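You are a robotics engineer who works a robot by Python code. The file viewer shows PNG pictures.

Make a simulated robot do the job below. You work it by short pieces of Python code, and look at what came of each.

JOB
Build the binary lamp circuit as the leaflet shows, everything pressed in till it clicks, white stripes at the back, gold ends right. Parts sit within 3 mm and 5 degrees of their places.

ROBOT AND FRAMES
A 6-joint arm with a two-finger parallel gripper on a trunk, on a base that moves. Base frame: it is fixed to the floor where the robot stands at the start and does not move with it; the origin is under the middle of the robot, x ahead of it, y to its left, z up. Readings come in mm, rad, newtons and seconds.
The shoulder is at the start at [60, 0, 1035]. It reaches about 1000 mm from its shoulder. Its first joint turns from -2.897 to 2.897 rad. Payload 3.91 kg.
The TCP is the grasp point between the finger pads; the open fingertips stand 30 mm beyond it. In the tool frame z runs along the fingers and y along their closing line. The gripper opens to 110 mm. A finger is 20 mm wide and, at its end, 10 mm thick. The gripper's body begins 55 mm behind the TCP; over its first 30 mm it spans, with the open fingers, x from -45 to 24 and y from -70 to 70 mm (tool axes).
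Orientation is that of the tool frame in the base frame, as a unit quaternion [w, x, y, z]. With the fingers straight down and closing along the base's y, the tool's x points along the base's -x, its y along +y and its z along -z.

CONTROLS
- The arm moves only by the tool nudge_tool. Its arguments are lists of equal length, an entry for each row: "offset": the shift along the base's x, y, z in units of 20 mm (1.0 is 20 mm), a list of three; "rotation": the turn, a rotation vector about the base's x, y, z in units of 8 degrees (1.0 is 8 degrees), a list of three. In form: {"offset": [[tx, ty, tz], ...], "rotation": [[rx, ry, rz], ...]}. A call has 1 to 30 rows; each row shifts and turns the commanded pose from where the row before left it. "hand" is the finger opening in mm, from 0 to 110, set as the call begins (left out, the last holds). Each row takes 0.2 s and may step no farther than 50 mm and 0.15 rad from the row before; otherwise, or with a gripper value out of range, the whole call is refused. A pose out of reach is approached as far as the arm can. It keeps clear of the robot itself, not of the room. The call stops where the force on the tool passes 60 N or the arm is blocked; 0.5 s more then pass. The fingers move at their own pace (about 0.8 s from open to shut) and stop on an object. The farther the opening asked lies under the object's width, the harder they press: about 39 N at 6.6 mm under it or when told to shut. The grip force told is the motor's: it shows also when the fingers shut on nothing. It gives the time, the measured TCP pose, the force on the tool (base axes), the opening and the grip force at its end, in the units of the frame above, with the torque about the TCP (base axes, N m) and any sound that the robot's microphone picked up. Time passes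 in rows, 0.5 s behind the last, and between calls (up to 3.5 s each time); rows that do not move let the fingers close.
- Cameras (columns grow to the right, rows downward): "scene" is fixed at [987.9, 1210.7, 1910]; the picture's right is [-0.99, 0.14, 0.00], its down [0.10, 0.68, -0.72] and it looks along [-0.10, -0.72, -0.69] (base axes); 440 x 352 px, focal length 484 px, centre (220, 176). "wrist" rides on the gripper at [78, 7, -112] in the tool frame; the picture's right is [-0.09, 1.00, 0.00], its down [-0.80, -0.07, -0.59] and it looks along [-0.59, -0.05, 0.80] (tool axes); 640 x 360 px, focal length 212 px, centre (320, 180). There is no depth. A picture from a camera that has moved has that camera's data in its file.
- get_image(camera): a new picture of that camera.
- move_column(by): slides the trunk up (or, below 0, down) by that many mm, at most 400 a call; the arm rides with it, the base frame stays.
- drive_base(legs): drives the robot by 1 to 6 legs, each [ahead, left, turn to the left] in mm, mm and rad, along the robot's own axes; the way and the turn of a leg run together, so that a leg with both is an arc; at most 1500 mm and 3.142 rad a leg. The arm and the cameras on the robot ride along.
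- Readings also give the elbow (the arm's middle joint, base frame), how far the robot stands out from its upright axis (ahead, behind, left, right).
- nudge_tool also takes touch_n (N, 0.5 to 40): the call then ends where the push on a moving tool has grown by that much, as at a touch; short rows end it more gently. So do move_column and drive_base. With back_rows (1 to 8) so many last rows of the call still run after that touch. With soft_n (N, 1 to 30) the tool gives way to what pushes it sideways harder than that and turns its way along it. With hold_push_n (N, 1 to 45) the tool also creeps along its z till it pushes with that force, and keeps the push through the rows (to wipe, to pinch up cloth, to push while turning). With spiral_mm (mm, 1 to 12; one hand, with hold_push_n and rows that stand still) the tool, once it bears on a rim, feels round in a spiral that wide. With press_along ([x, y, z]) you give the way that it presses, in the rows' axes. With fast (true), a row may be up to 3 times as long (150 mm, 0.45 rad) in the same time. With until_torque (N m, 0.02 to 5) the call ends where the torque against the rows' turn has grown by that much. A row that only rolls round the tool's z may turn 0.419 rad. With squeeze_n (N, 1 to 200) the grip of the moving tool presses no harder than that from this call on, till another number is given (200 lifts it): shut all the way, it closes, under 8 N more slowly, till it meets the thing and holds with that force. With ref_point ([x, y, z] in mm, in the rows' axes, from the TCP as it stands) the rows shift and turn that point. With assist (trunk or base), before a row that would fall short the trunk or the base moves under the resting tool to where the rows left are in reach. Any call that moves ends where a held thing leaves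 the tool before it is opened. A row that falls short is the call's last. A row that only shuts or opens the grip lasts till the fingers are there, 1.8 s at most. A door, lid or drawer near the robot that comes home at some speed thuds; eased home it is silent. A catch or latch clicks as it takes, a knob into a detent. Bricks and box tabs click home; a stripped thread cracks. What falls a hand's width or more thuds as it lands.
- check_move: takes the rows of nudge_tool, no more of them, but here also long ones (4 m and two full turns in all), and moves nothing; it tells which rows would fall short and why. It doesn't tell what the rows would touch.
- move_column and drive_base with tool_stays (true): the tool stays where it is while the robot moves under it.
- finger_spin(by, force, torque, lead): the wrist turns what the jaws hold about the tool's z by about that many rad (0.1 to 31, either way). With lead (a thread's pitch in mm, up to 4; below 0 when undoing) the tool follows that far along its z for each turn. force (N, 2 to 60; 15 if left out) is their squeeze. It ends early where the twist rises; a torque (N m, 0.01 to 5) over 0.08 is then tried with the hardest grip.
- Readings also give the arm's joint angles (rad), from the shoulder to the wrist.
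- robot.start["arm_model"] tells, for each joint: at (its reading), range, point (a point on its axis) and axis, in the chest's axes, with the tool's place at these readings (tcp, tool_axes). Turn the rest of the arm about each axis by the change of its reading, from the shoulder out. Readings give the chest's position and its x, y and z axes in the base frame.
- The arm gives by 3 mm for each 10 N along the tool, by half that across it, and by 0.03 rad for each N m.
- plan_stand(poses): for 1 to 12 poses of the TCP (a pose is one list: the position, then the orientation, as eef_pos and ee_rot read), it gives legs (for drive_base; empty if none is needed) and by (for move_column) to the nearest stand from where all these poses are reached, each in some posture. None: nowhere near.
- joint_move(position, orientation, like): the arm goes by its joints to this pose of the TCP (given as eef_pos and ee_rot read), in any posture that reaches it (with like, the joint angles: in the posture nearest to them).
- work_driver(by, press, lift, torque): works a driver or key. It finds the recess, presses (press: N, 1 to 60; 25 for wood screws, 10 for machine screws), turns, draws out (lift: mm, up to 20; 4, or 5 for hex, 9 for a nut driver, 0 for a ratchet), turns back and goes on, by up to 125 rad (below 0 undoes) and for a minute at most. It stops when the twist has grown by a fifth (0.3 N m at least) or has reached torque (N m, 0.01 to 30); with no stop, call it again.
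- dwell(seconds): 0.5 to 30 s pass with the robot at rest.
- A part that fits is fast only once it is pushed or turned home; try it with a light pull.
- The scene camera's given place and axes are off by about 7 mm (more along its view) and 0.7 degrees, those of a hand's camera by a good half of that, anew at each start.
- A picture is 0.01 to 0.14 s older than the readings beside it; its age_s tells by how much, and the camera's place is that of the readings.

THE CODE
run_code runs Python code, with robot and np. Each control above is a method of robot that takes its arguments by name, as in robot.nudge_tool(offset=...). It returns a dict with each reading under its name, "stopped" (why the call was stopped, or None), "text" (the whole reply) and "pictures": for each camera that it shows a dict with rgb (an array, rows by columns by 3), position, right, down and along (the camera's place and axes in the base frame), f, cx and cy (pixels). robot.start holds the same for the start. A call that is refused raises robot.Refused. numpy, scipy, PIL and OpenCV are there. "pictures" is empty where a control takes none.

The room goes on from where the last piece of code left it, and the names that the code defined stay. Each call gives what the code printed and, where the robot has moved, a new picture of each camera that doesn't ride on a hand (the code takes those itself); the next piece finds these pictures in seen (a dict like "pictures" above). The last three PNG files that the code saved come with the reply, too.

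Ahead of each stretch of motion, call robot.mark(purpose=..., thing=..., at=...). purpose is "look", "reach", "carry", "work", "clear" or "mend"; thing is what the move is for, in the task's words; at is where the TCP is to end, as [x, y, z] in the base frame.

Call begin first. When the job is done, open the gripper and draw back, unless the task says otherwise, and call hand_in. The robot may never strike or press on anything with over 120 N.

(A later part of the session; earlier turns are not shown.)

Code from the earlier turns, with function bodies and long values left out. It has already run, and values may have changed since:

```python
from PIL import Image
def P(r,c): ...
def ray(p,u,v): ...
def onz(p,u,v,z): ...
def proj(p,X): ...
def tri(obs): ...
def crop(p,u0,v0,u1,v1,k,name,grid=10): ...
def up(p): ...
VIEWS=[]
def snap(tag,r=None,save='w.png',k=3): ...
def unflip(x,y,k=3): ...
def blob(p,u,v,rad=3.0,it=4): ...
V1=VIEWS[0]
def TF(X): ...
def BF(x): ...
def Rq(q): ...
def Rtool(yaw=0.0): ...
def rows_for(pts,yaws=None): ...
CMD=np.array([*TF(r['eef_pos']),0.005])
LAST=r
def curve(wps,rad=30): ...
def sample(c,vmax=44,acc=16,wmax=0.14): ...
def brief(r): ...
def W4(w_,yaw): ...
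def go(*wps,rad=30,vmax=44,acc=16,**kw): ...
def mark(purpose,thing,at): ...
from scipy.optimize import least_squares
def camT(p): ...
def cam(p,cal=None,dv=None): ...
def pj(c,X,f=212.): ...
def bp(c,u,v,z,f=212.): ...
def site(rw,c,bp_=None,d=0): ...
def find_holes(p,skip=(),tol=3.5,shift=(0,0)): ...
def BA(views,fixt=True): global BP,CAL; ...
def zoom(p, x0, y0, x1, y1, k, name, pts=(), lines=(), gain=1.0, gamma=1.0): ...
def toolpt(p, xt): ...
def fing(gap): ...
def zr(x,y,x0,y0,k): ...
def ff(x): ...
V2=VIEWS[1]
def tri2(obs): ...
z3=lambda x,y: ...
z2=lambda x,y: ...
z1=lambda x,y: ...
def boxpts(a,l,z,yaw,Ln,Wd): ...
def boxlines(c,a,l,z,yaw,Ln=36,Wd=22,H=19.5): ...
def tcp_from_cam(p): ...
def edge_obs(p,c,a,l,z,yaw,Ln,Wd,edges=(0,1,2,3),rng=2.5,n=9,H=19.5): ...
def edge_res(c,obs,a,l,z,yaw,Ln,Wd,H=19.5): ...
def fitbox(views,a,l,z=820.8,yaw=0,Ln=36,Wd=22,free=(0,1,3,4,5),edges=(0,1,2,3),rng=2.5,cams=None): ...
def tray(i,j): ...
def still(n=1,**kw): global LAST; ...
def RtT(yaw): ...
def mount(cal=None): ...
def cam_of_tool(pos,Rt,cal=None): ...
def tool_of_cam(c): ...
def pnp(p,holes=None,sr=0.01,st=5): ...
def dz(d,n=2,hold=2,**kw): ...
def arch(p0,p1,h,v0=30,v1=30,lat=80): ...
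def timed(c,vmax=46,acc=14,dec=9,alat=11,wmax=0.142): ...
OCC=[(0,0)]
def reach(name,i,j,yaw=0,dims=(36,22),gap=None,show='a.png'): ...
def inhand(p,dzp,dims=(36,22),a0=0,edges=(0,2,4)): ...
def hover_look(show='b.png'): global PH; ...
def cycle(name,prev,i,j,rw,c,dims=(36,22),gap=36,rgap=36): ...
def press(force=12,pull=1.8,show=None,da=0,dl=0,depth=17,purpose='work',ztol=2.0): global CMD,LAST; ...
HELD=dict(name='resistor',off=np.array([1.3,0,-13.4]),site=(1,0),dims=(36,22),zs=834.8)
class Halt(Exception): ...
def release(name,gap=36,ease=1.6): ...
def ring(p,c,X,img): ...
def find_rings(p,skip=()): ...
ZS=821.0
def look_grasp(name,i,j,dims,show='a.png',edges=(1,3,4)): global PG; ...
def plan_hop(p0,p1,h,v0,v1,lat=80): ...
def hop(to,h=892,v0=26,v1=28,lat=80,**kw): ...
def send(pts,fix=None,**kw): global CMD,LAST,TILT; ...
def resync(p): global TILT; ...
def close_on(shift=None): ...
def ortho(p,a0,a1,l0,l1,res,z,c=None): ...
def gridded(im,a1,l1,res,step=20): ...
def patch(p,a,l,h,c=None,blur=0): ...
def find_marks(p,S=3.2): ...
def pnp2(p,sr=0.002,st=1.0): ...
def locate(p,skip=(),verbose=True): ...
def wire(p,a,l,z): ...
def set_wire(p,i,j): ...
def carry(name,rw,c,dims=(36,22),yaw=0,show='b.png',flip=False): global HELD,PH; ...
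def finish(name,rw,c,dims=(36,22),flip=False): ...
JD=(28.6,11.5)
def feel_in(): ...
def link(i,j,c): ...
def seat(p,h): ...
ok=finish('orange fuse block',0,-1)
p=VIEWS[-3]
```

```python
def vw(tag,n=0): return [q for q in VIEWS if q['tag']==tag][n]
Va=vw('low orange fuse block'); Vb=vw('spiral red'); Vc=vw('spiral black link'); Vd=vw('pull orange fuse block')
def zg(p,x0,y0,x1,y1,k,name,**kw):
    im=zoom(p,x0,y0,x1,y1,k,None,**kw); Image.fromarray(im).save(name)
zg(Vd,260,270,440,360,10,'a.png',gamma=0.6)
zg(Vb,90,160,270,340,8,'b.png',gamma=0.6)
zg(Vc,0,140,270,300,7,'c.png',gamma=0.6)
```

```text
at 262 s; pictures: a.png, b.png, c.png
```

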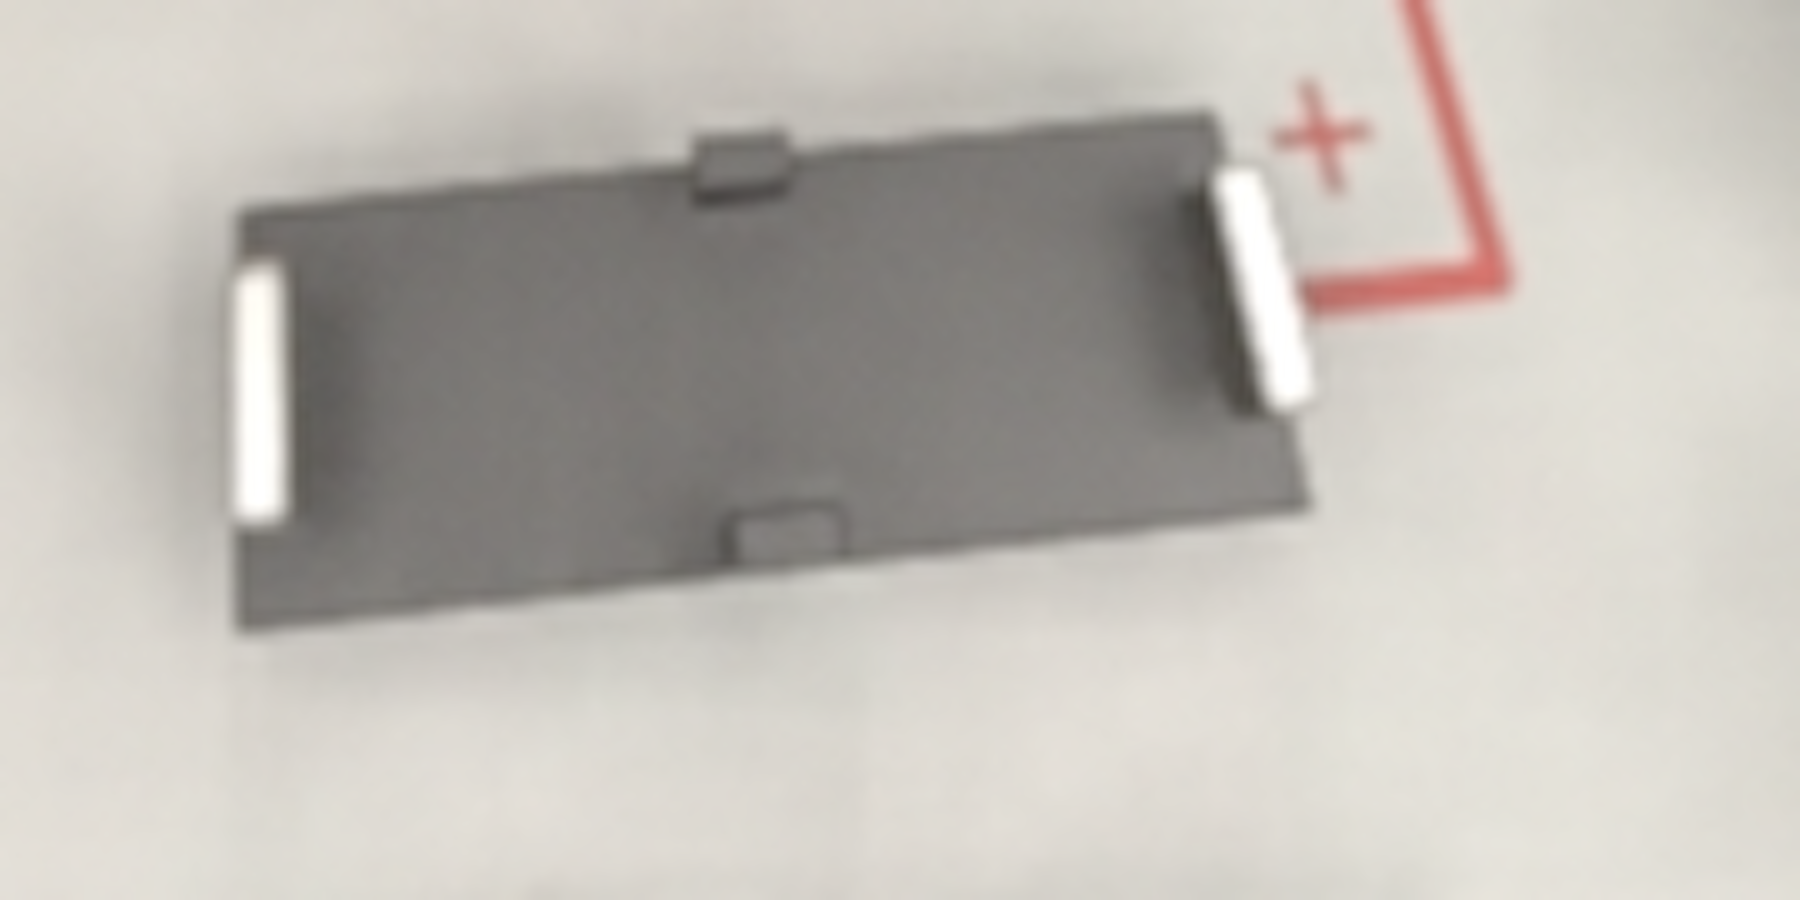

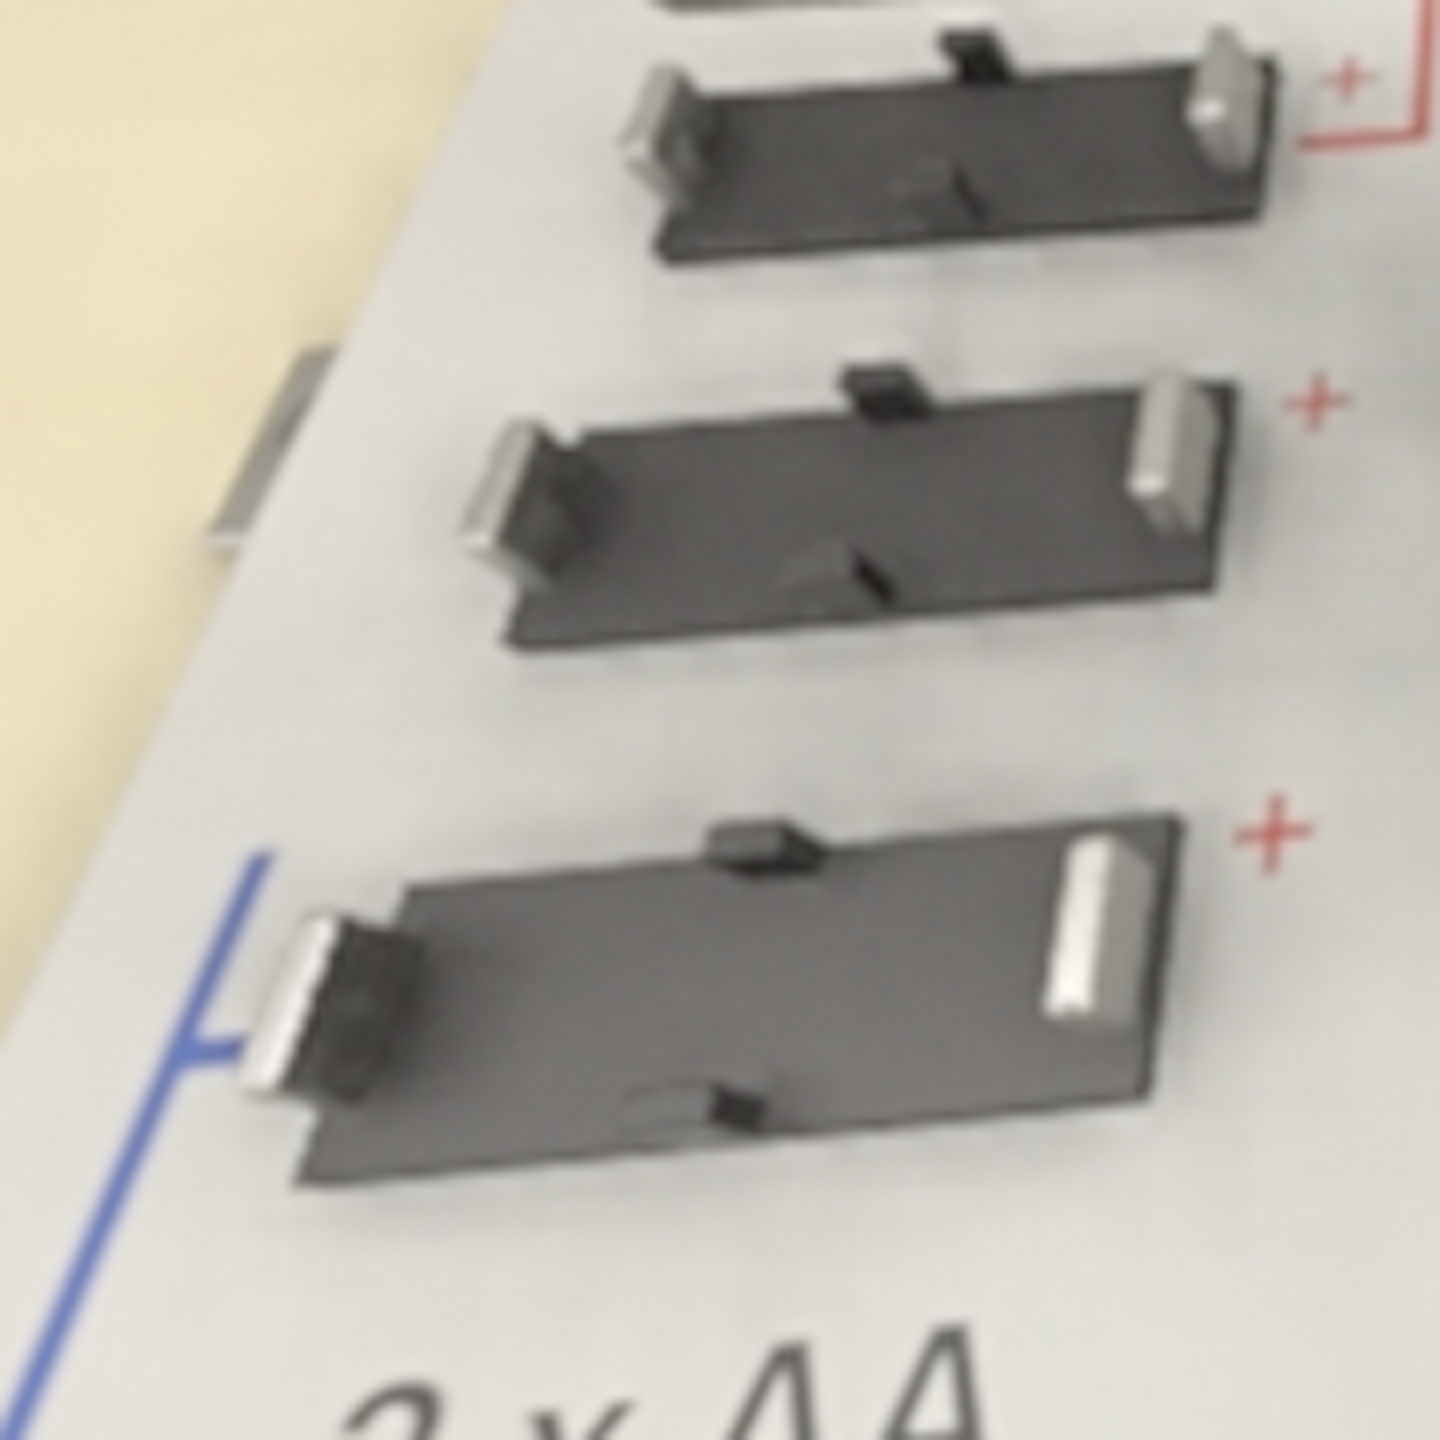

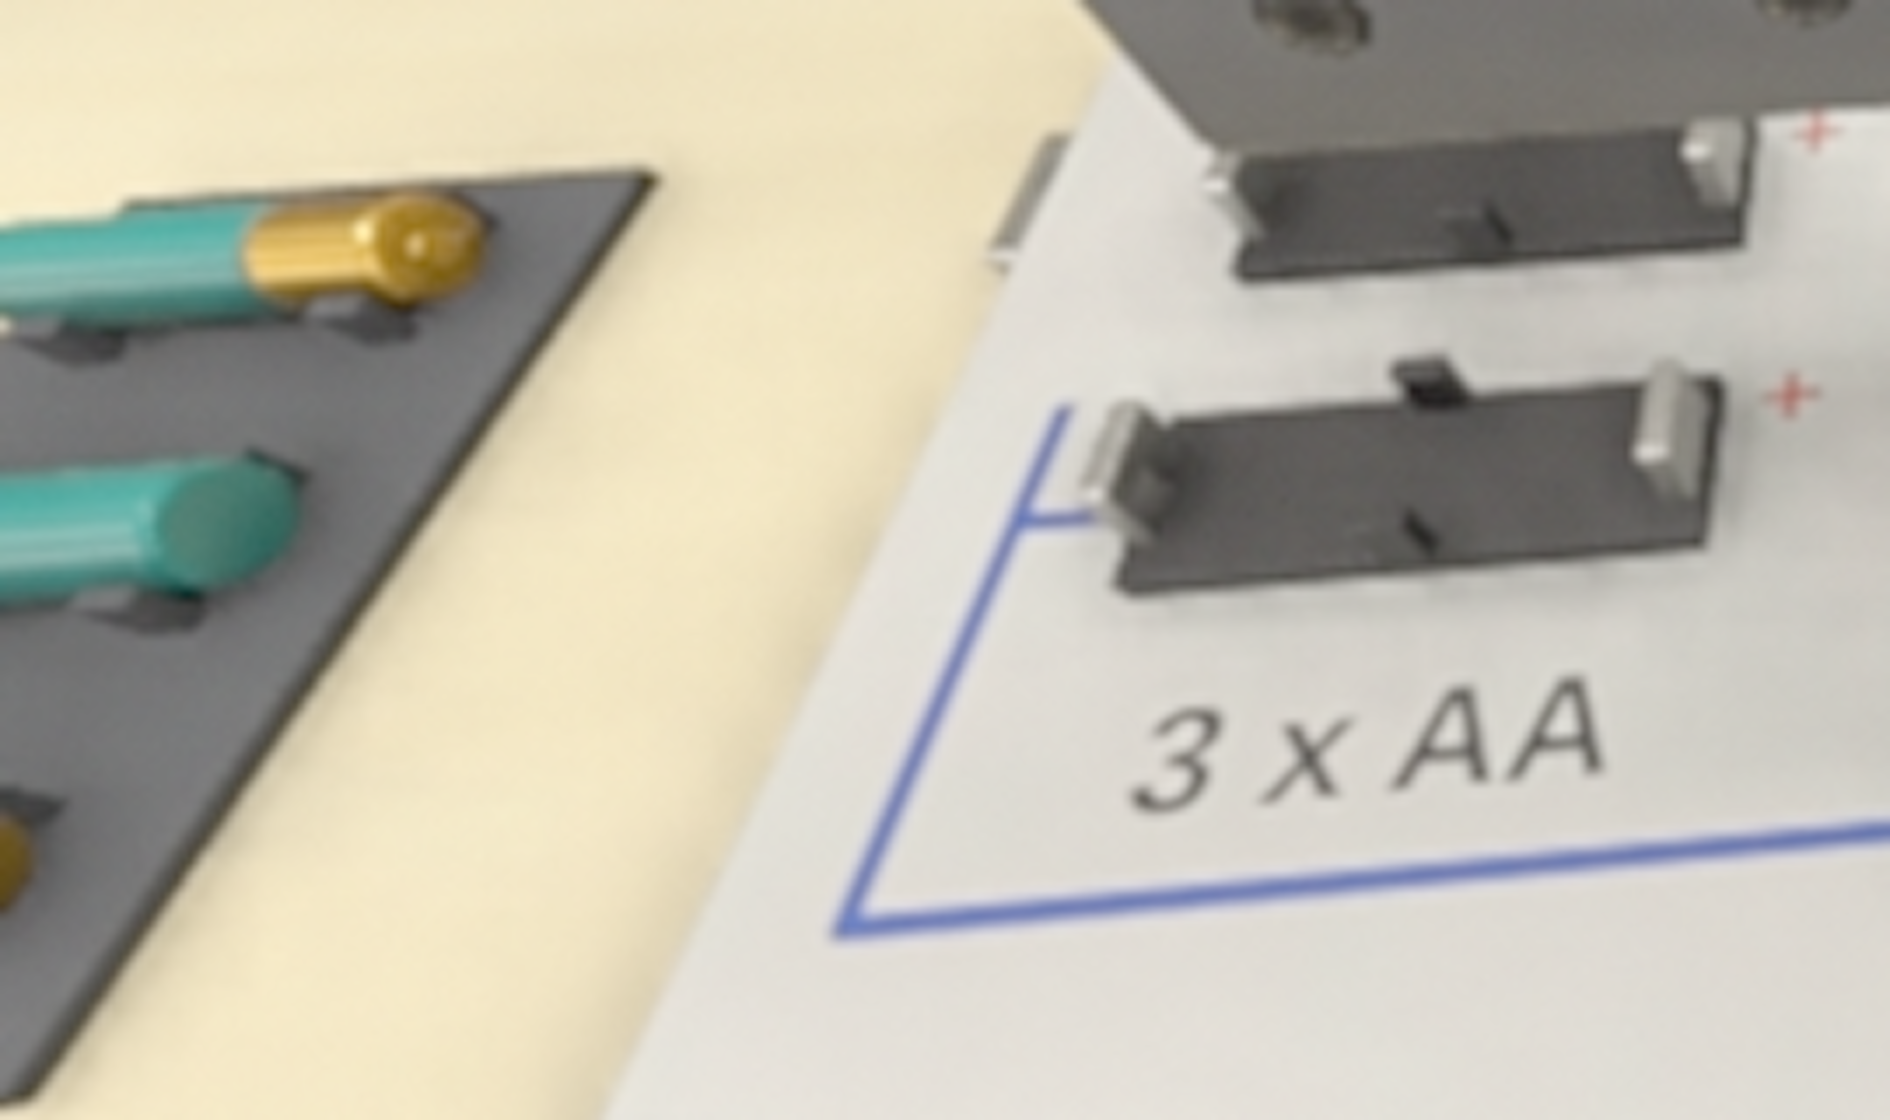

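```python
def tri3(obs):
    X0=tri2(obs)[0]; sol=least_squares(lambda X:np.concatenate([pj(cam(p),X)-uv for p,uv in obs]),X0); return sol.x,sol.fun
zd=lambda x,y:(Vd,zr(x,y,260,270,10));zb=lambda x,y:(Vb,zr(x,y,90,160,8));zc=lambda x,y:(Vc,zr(x,y,0,140,7))
for n,o in dict(BR0=[zd(1215,110),zb(1280,57)],FR0=[zd(1313,510),zb(1262,205)],FL0=[zd(235,635),zb(652,250)],clipB0=[zd(741,163),zb(968,38)],clipF0=[zd(785,535),zb(922,178)],
 LpB0=[zd(260,265),zb(668,66)],LpF0=[zd(260,525),zb(635,150)],RpB0=[zd(1235,168),zb(1222,32)],RpF0=[zd(1292,408),zb(1208,110)],
 clipB2=[zb(747,833),zc(1420,367)],LpB2=[zb(325,912),zc(1130,402)],LpF2=[zb(260,1093),zc(1093,497)],RpB2=[zb(1095,838),zc(1670,367)],RpF2=[zb(1068,1015),zc(1650,455)],BR2=[zb(1185,813),zc(1725,378)],FR2=[zb(1150,1098),zc(1708,537)],FL2=[zb(295,1185),zc(1115,580)]).items():
    print(n,*tri3(o))
for n,uv in dict(Lin=(285,400),Lout=(234,400),Rin=(1238,290),Rout=(1288,285)).items(): print(n,bp(cam(Vd),*zr(*uv,260,270,10),811))
for n,uv in dict(cB_in=(742,190),cB_out=(740,135),cF_in=(783,508),cF_out=(788,562),cl=(697,165),cr=(788,160)).items(): print(n,bp(cam(Vd),*zr(*uv,260,270,10),807))
Ve=vw('hov black link')
zg(V2,10,215,130,325,10,'a.png',gamma=0.8)
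zg(V1,190,230,260,315,14,'b.png',gamma=0.8)
zg(Ve,0,160,130,330,8,'c.png',gamma=0.7)
```

```text
BR0 [619.19 602.42 801.78] [-0.07  0.08  0.1  -0.12]
FR0 [598.7  602.4  802.43] [-0.34  0.36  0.49 -0.52]
FL0 [598.74 661.95 802.75] [-0.38  0.3   0.55 -0.44]
clipB0 [617.91 632.35 809.51] [-0.23  0.24  0.34 -0.34]
clipF0 [600.04 632.64 810.04] [ 0.03 -0.02 -0.04  0.04]
LpB0 [614.84 659.61 812.31] [ 0.05 -0.04 -0.07  0.06]
LpF0 [603.1  659.28 813.13] [-0.44  0.36  0.66 -0.54]
RpB0 [614.52 605.08 811.94] [ 0.02 -0.03 -0.03  0.04]
RpF0 [603.06 605.23 812.93] [-0.33  0.36  0.49 -0.53]
clipB2 [539.01 633.3  808.8 ] [ 0.18  0.05 -0.22 -0.06]
LpB2 [535.31 660.64 811.75] [ 0.17  0.07 -0.21 -0.08]
LpF2 [523.33 659.25 813.05] [ 0.45  0.18 -0.56 -0.23]
RpB2 [535.61 605.99 810.27] [-0.03 -0.    0.04  0.01]
RpF2 [522.77 604.9  813.69] [ 0.43  0.07 -0.54 -0.09]
BR2 [539.67 602.83 800.99] [ 0.31  0.04 -0.38 -0.05]
FR2 [518.66 601.96 803.06] [ 0.16  0.02 -0.2  -0.02]
FL2 [518.79 661.16 804.12] [ 0.15  0.06 -0.19 -0.07]
Lin [608.51 658.43 811.  ]
Lout [608.77 661.14 811.  ]
Rin [608.7  606.27 811.  ]
Rout [608.68 603.46 811.  ]
cB_in [616.77 632.44 807.  ]
cB_out [619.67 632.16 807.  ]
cF_in [601.32 632.31 807.  ]
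cF_out [598.93 632.4  807.  ]
cl [618.32 634.87 807.  ]
cr [618.08 629.55 807.  ]
at 262 s; pictures: a.png, b.png, c.png
```

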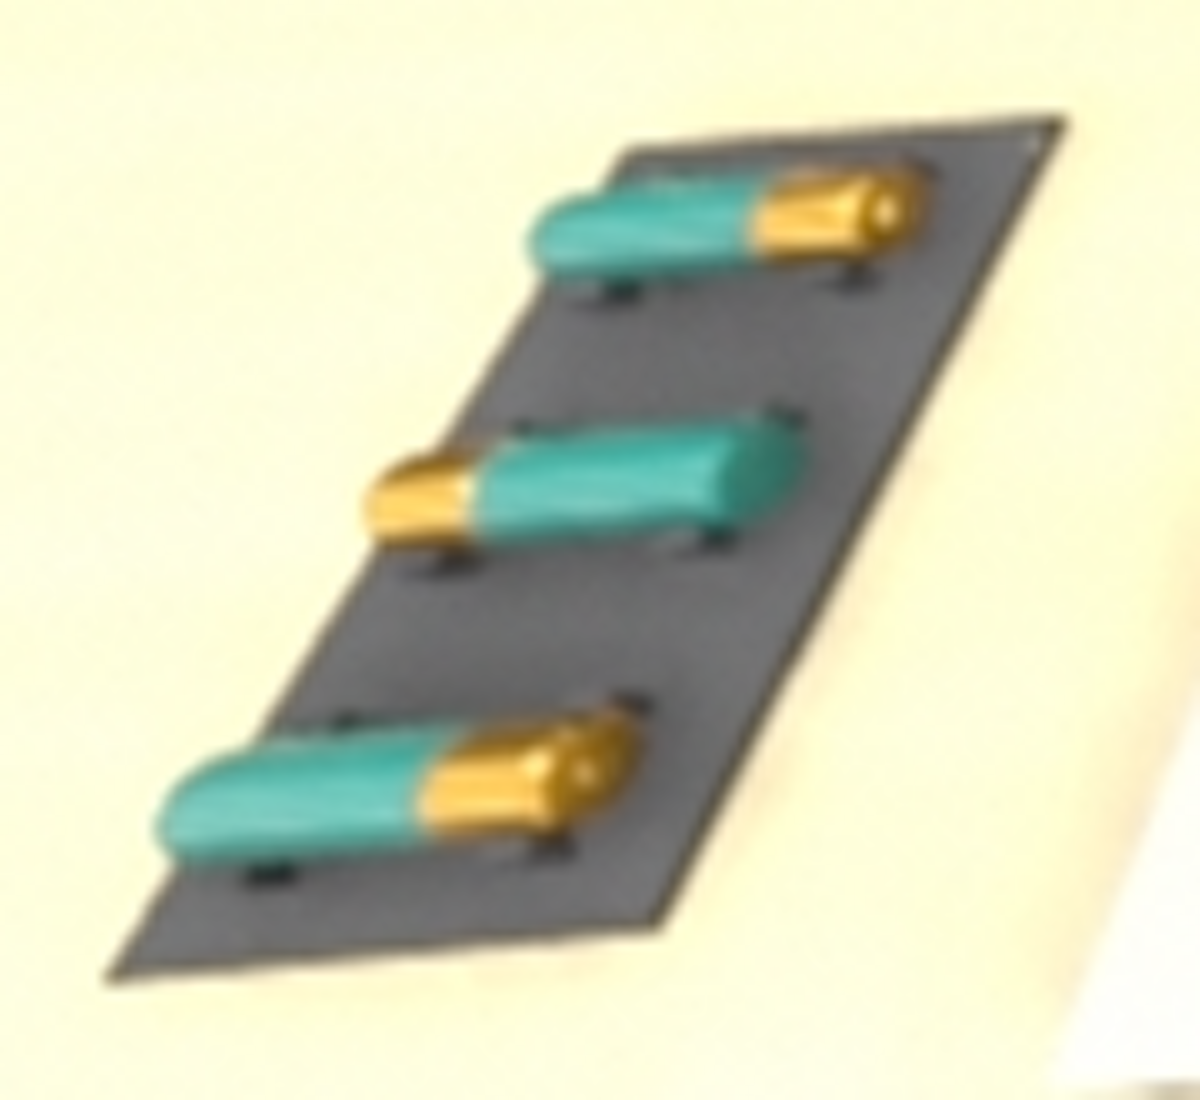

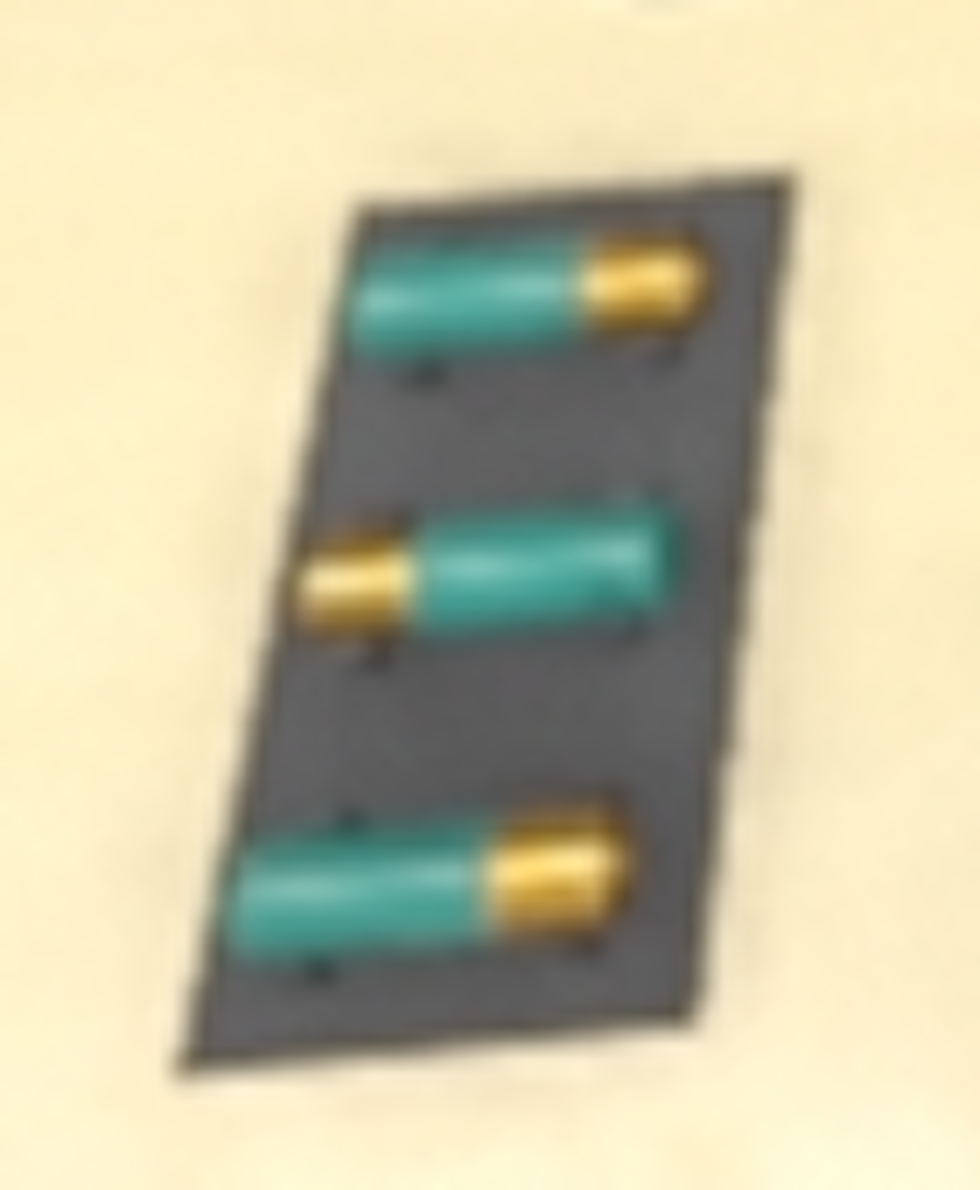

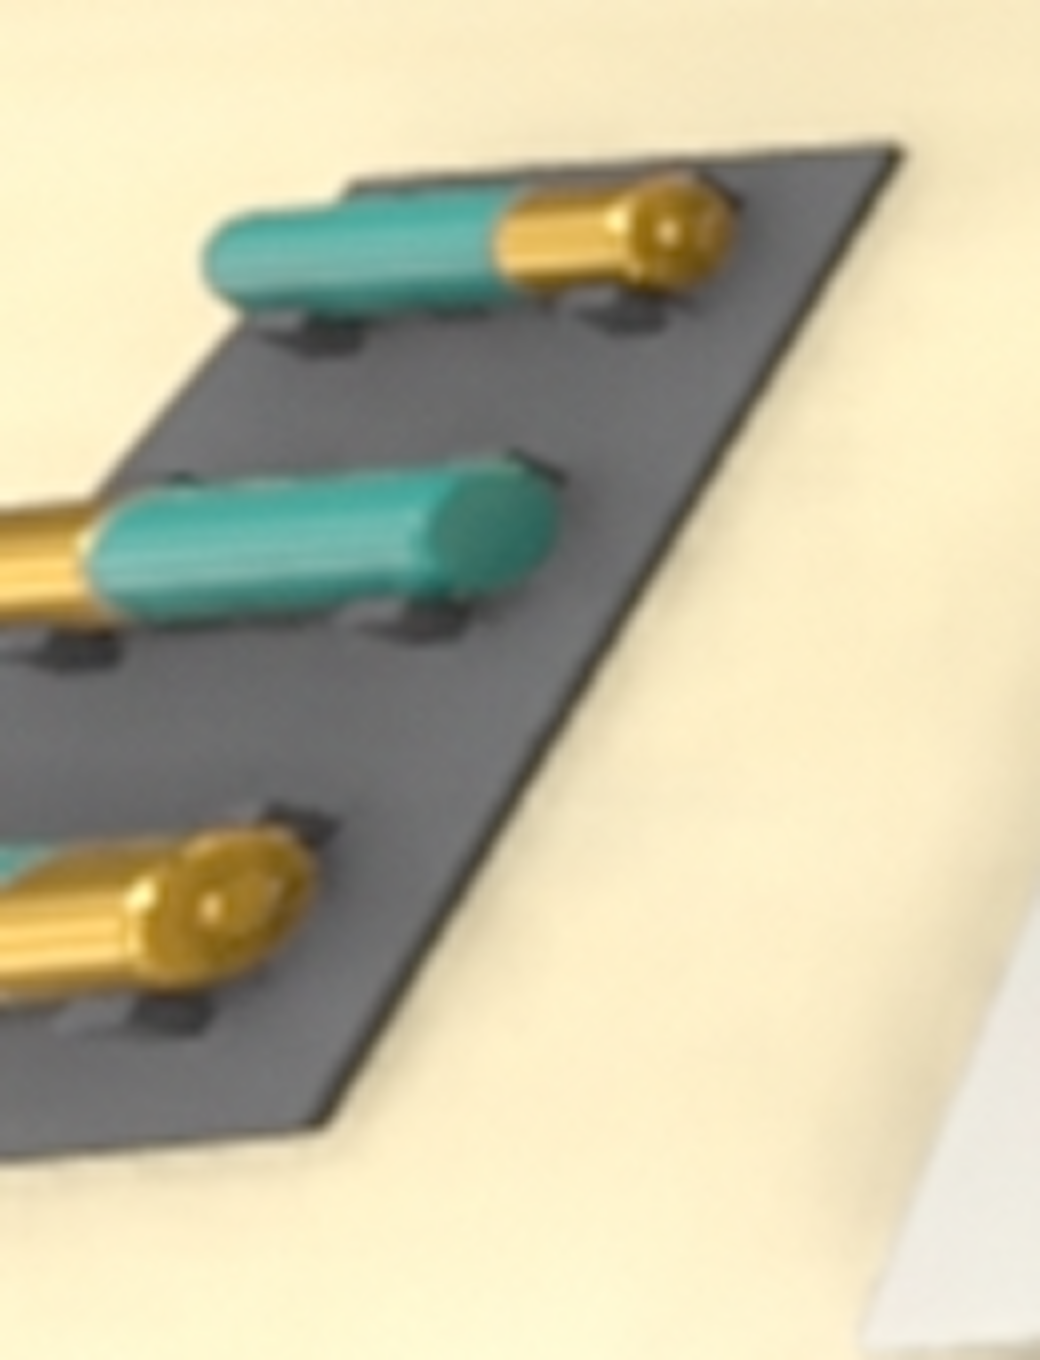

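```python
y2=lambda x,y:(V2,zr(x,y,10,215,10));y1=lambda x,y:(V1,zr(x,y,190,230,14));ye=lambda x,y:(Ve,zr(x,y,0,160,8))
for n,o in dict(Anub=[y2(890,212),y1(700,278),ye(680,232),zc(432,245)],Bflat=[y2(758,470),y1(668,555),ye(490,530),zc(228,522)],Cnub=[y2(592,772),y1(622,865),ye(235,897)],
 BR=[y2(1068,115),y1(797,172),ye(900,143),zc(650,170)],FR=[y2(655,925),y1(697,1025),ye(315,1125)],BL=[y2(622,148),y1(358,203),ye(350,182),zc(128,203)],FL=[y2(105,982),y1(175,1080)],
 postAR=[ye(590,298),zc(335,307)],postAL=[ye(280,322),zc(45,327)],postBR=[ye(372,612),zc(108,603)]).items():
    print(n,*tri3(o))
def cyl(c,C,R=7.25,Ln=49.5,ax=(0,1,0)):
    ax=np.array(ax,float); e1=np.cross(ax,[0,0,1.]);e1/=np.linalg.norm(e1);e2=np.cross(e1,ax); C=np.array(C,float); L_=[]
    an=np.linspace(0,2*np.pi,25)
    for s_ in(-1,1):
        Q=pj(c,C+s_*Ln/2*ax+R*(np.cos(an)[:,None]*e1+np.sin(an)[:,None]*e2)); L_+=list(zip(Q[:-1],Q[1:]))
    d=c[0]-C; d-=ax*(d@ax); D_=np.linalg.norm(d); d/=D_; n=np.cross(ax,d)
    for s_ in(-1,1):
        o=d*R*R/D_+s_*n*R*np.sqrt(1-R*R/D_**2); L_.append((pj(c,C+o-ax*Ln/2),pj(c,C+o+ax*Ln/2)))
    return L_
```

```text
Anub [583.92 778.16 789.02] [-0.39  0.1   0.15 -0.24 -0.02  0.13  0.18 -0.08]
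Bflat [543.95 777.77 788.52] [-0.28 -0.05  0.19 -0.25 -0.1   0.22  0.17 -0.07]
Cnub [504.4  778.03 789.16] [-0.41  0.58 -0.    0.17  0.23 -0.4 ]
BR [603.21 767.39 780.28] [ 0.42  0.04 -0.18  0.05  0.23 -0.06 -0.38  0.01]
FR [485.27 768.61 778.95] [-0.19 -0.21  0.06  0.04  0.08  0.1 ]
BL [602.59 836.   781.3 ] [-0.2  -0.03  0.29 -0.52 -0.11  0.28  0.1  -0.  ]
FL [484.7  836.83 780.47] [-0.   -0.02  0.    0.02]
postAR [572.1  779.57 792.21] [ 0.04 -0.09 -0.04  0.08]
postAL [577.02 823.68 785.85] [-0.14  0.33  0.12 -0.3 ]
postBR [536.03 787.81 786.01] [ 0.01 -0.02 -0.01  0.02]
at 262 s; pictures: none, as the robot has not moved
```

```python
BAT={'A':np.array([584.0,802.4,788.7]),'B':np.array([544.1,802.4,788.7]),'C':np.array([504.2,802.4,788.7])}
zg(Ve,0,160,130,330,6,'b.png',lines=sum([cyl(cam(Ve),b) for b in BAT.values()],[]),gamma=0.8)
release('orange fuse block',gap=29)
b=BAT['B']; mark('reach','AA cell',(b[0],b[1],816))
r=hop((b[0]-0.5,b[1],816.0,np.pi/2),h=884,v0=26,v1=36)
p=snap('at cellB',r,save=None); t_,Rt=locate(p,skip=OCC); PG=p
zg(p,220,130,440,290,7,'a.png',lines=cyl(cam(p),b),gamma=0.8)
```

```text
t 263.0 pos [670.87 632.32 837.2 ] cmd [670.1  632.4  836.15   0.  ] rot err mrad [-1.  2. -3.] F [ 0.08 -0.53  0.4 ] T [ 0.02 -0.01  0.01] gap 28.7 ff 0.2 stop None ['mean force: [-0.5, 0.05, 0.24]', "joints allow a turn about the tool's z of: [2.443, -3.491]"]
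 rows 17
t 266.8 pos [543.76 803.8  818.1 ] cmd [543.6  802.4  816.     1.57] rot err mrad [-1.  3.  0.] F [-0.22 -0.01  0.8 ] T [-0.01 -0.    0.02] gap 28.7 ff 0.1 stop None ["joints allow a turn about the tool's z of: [3.665, -2.269]"]
at cellB n 0 [] rms -1.00 vis [543.5  803.26 816.29] [-1.  5.  3.] read [543.5  803.26 816.29] cmd [543.6  802.4  816.     1.57]
at 267 s; pictures: scene, b.png, a.png
```

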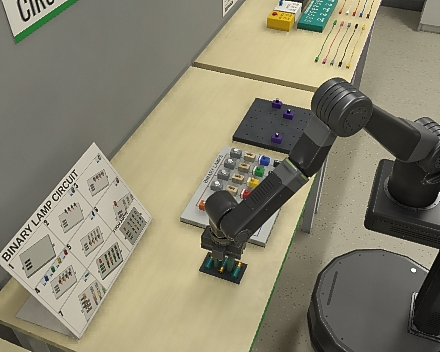

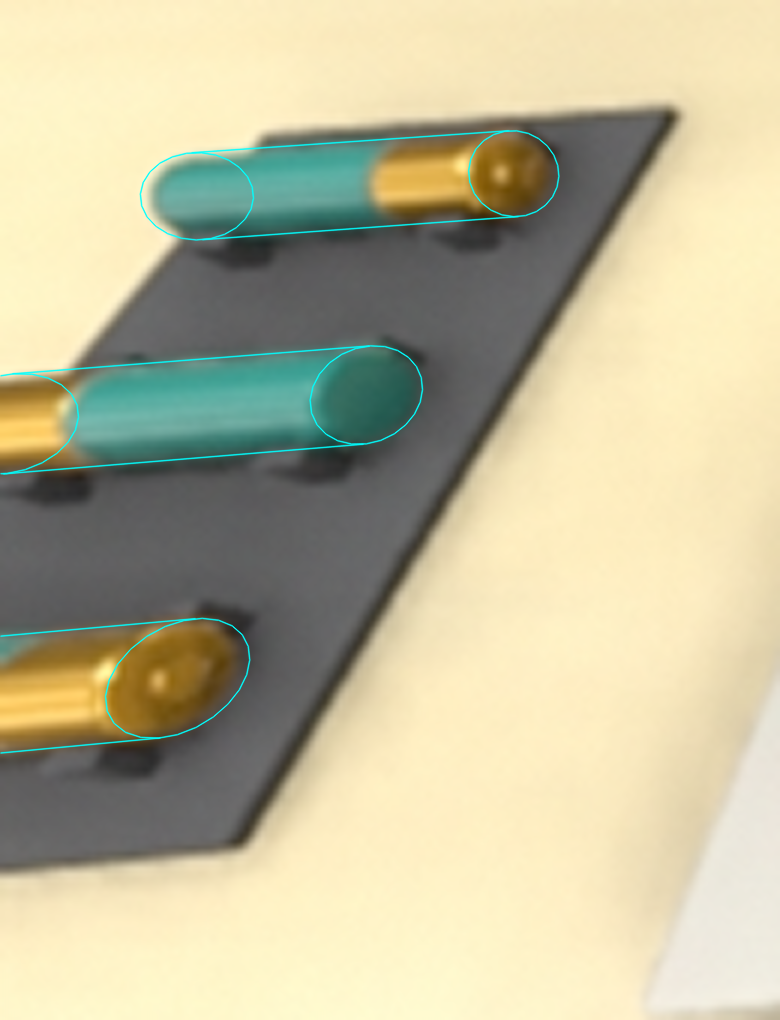

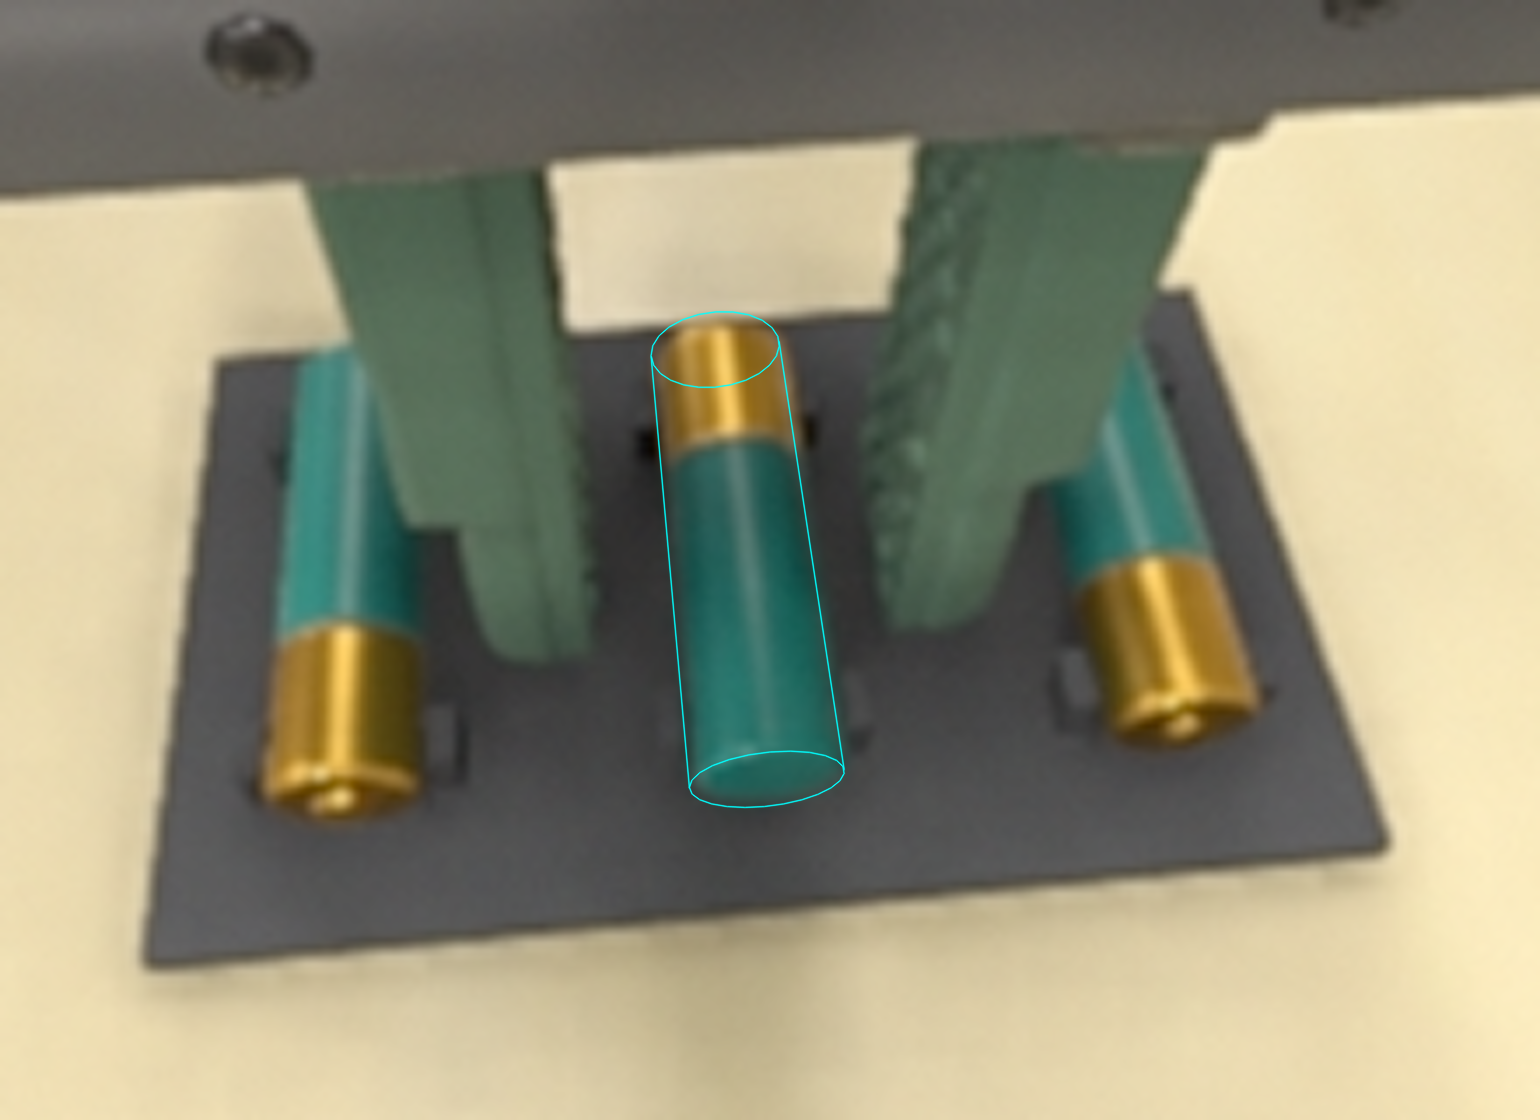

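```python
c=cam(p); zz=lambda x,y:zr(x,y,220,130,7)
for z in(787,788.7,790):
    q1=bp(c,*zz(338,797),z);q2=bp(c,*zz(1183,722),z);print(z,q1,q2,np.linalg.norm(q1-q2),'flat',bp(c,*zz(766,778),z))
for z in(779.5,781,782.5):
    Q=[bp(c,*zz(*q),z) for q in[(217,360),(1191,289),(1390,850),(145,968)]];print(z,Q,np.linalg.norm(Q[0]-Q[1]),np.linalg.norm(Q[2]-Q[3]),np.linalg.norm(Q[1]-Q[2]))
print(tri3([y2(890,212),y1(700,278),ye(680,232),zc(432,245),(p,zz(338,797))]),tri3([y2(592,772),y1(622,865),ye(235,897),(p,zz(1183,722))]))
```

```text
787 [504.04 780.34 787.  ] [584.91 780.3  787.  ] 80.87259210010073 flat [544.17 778.49 787.  ]
788.7 [504.4  779.72 788.7 ] [584.27 779.68 788.7 ] 79.87076725480918 flat [544.04 777.89 788.7 ]
790 [504.68 779.24 790.  ] [583.79 779.2  790.  ] 79.10466590252747 flat [543.94 777.43 790.  ]
779.5 [array([485.3 , 837.84, 779.5 ]), array([604.42, 837.76, 779.5 ]), array([604.02, 768.56, 779.5 ]), array([485.46, 768.56, 779.5 ])] 119.11974610458287 118.5599826708926 69.19272889567584
781 [array([485.8 , 836.73, 781.  ]), array([603.69, 836.64, 781.  ]), array([603.29, 768.17, 781.  ]), array([485.96, 768.16, 781.  ])] 117.8851994097063 117.33123731558878 68.47562146755357
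782.5 [array([486.3 , 835.61, 782.5 ]), array([602.96, 835.52, 782.5 ]), array([602.56, 767.77, 782.5 ]), array([486.46, 767.76, 782.5 ])] 116.6506527148296 116.10249196028496 67.75851403943118
(array([545.89, 761.65, 797.64]), array([  6.08, -21.84,  -4.44, -17.16,  12.83, -29.08,  18.3 , -30.46, -68.21, -19.14])) (array([545.37, 817.51, 755.48]), array([ -9.53,  23.37,  10.88,  17.15, -23.05,  30.69,  64.64,  22.52]))
at 267 s; pictures: none, as the robot has not moved
```

```python
HOLD=[np.array([608.9,632.35]),np.array([568.95,632.45]),np.array([529.0,632.55])]
r=still(1,hand=0)
p=snap('grip cellB',r,save=None); t_,Rt=locate(p,skip=OCC)
i1=zoom(p,270,150,390,270,7,None,lines=cyl(cam(p),BAT['B']),gamma=0.8)
assert 11<r['finger_gap']<15
H_=HOLD[1]; mark('carry','AA cell',(H_[0],H_[1],840))
r=hop((H_[0],H_[1]-0.7,853,-np.pi/2),h=880,v0=26,v1=8,lat=60)
p=snap('hov cellB',r,save=None); t_,Rt=locate(p,skip=OCC); PH=p
i2=zoom(p,270,150,390,270,7,None,lines=cyl(cam(p),t_+[0,0.8,-27.6]),gamma=0.8)
Image.fromarray(np.hstack([i1,i2])).save('a.png')
zg(p,170,130,490,360,5,'b.png',pts=[m[2] for m in p['marks']],gamma=0.8)
```

```text
t 267.6 pos [545.05 802.35 817.3 ] cmd [543.6  802.4  816.     1.57] rot err mrad [-2.  4.  0.] F [ 1.95 -0.38  0.1 ] T [ 0.01 -0.05 -0.02] gap 12.9 ff 39.0 stop None ['mean force: [0.49, -0.51, 0.0]', "joints allow a turn about the tool's z of: [3.665, -2.269]"]
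grip cellB n 0 [] rms -1.00 vis [544.17 802.92 816.12] [-2.  4.  3.] read [544.17 802.92 816.12] cmd [543.6  802.4  816.     1.57]
 rows 29
t 273.9 pos [570.56 631.94 855.1 ] cmd [568.95 631.75 853.    -1.57] rot err mrad [-3.  2. -1.] F [0.02 0.36 0.3 ] T [0.04 0.01 0.01] gap 12.9 ff 39.4 stop None ["joints allow a turn about the tool's z of: [0.698, -5.061]"]
hov cellB n 0 ['t3', 'tAA', 'bc', 'rc1', 'rc2', 'bt'] rms 0.12 vis [570.19 632.48 853.94] [-5.  1.  0.] read [571.76 633.39 853.95] cmd [568.95 631.75 853.    -1.57]
at 274 s; pictures: scene, a.png, b.png
```

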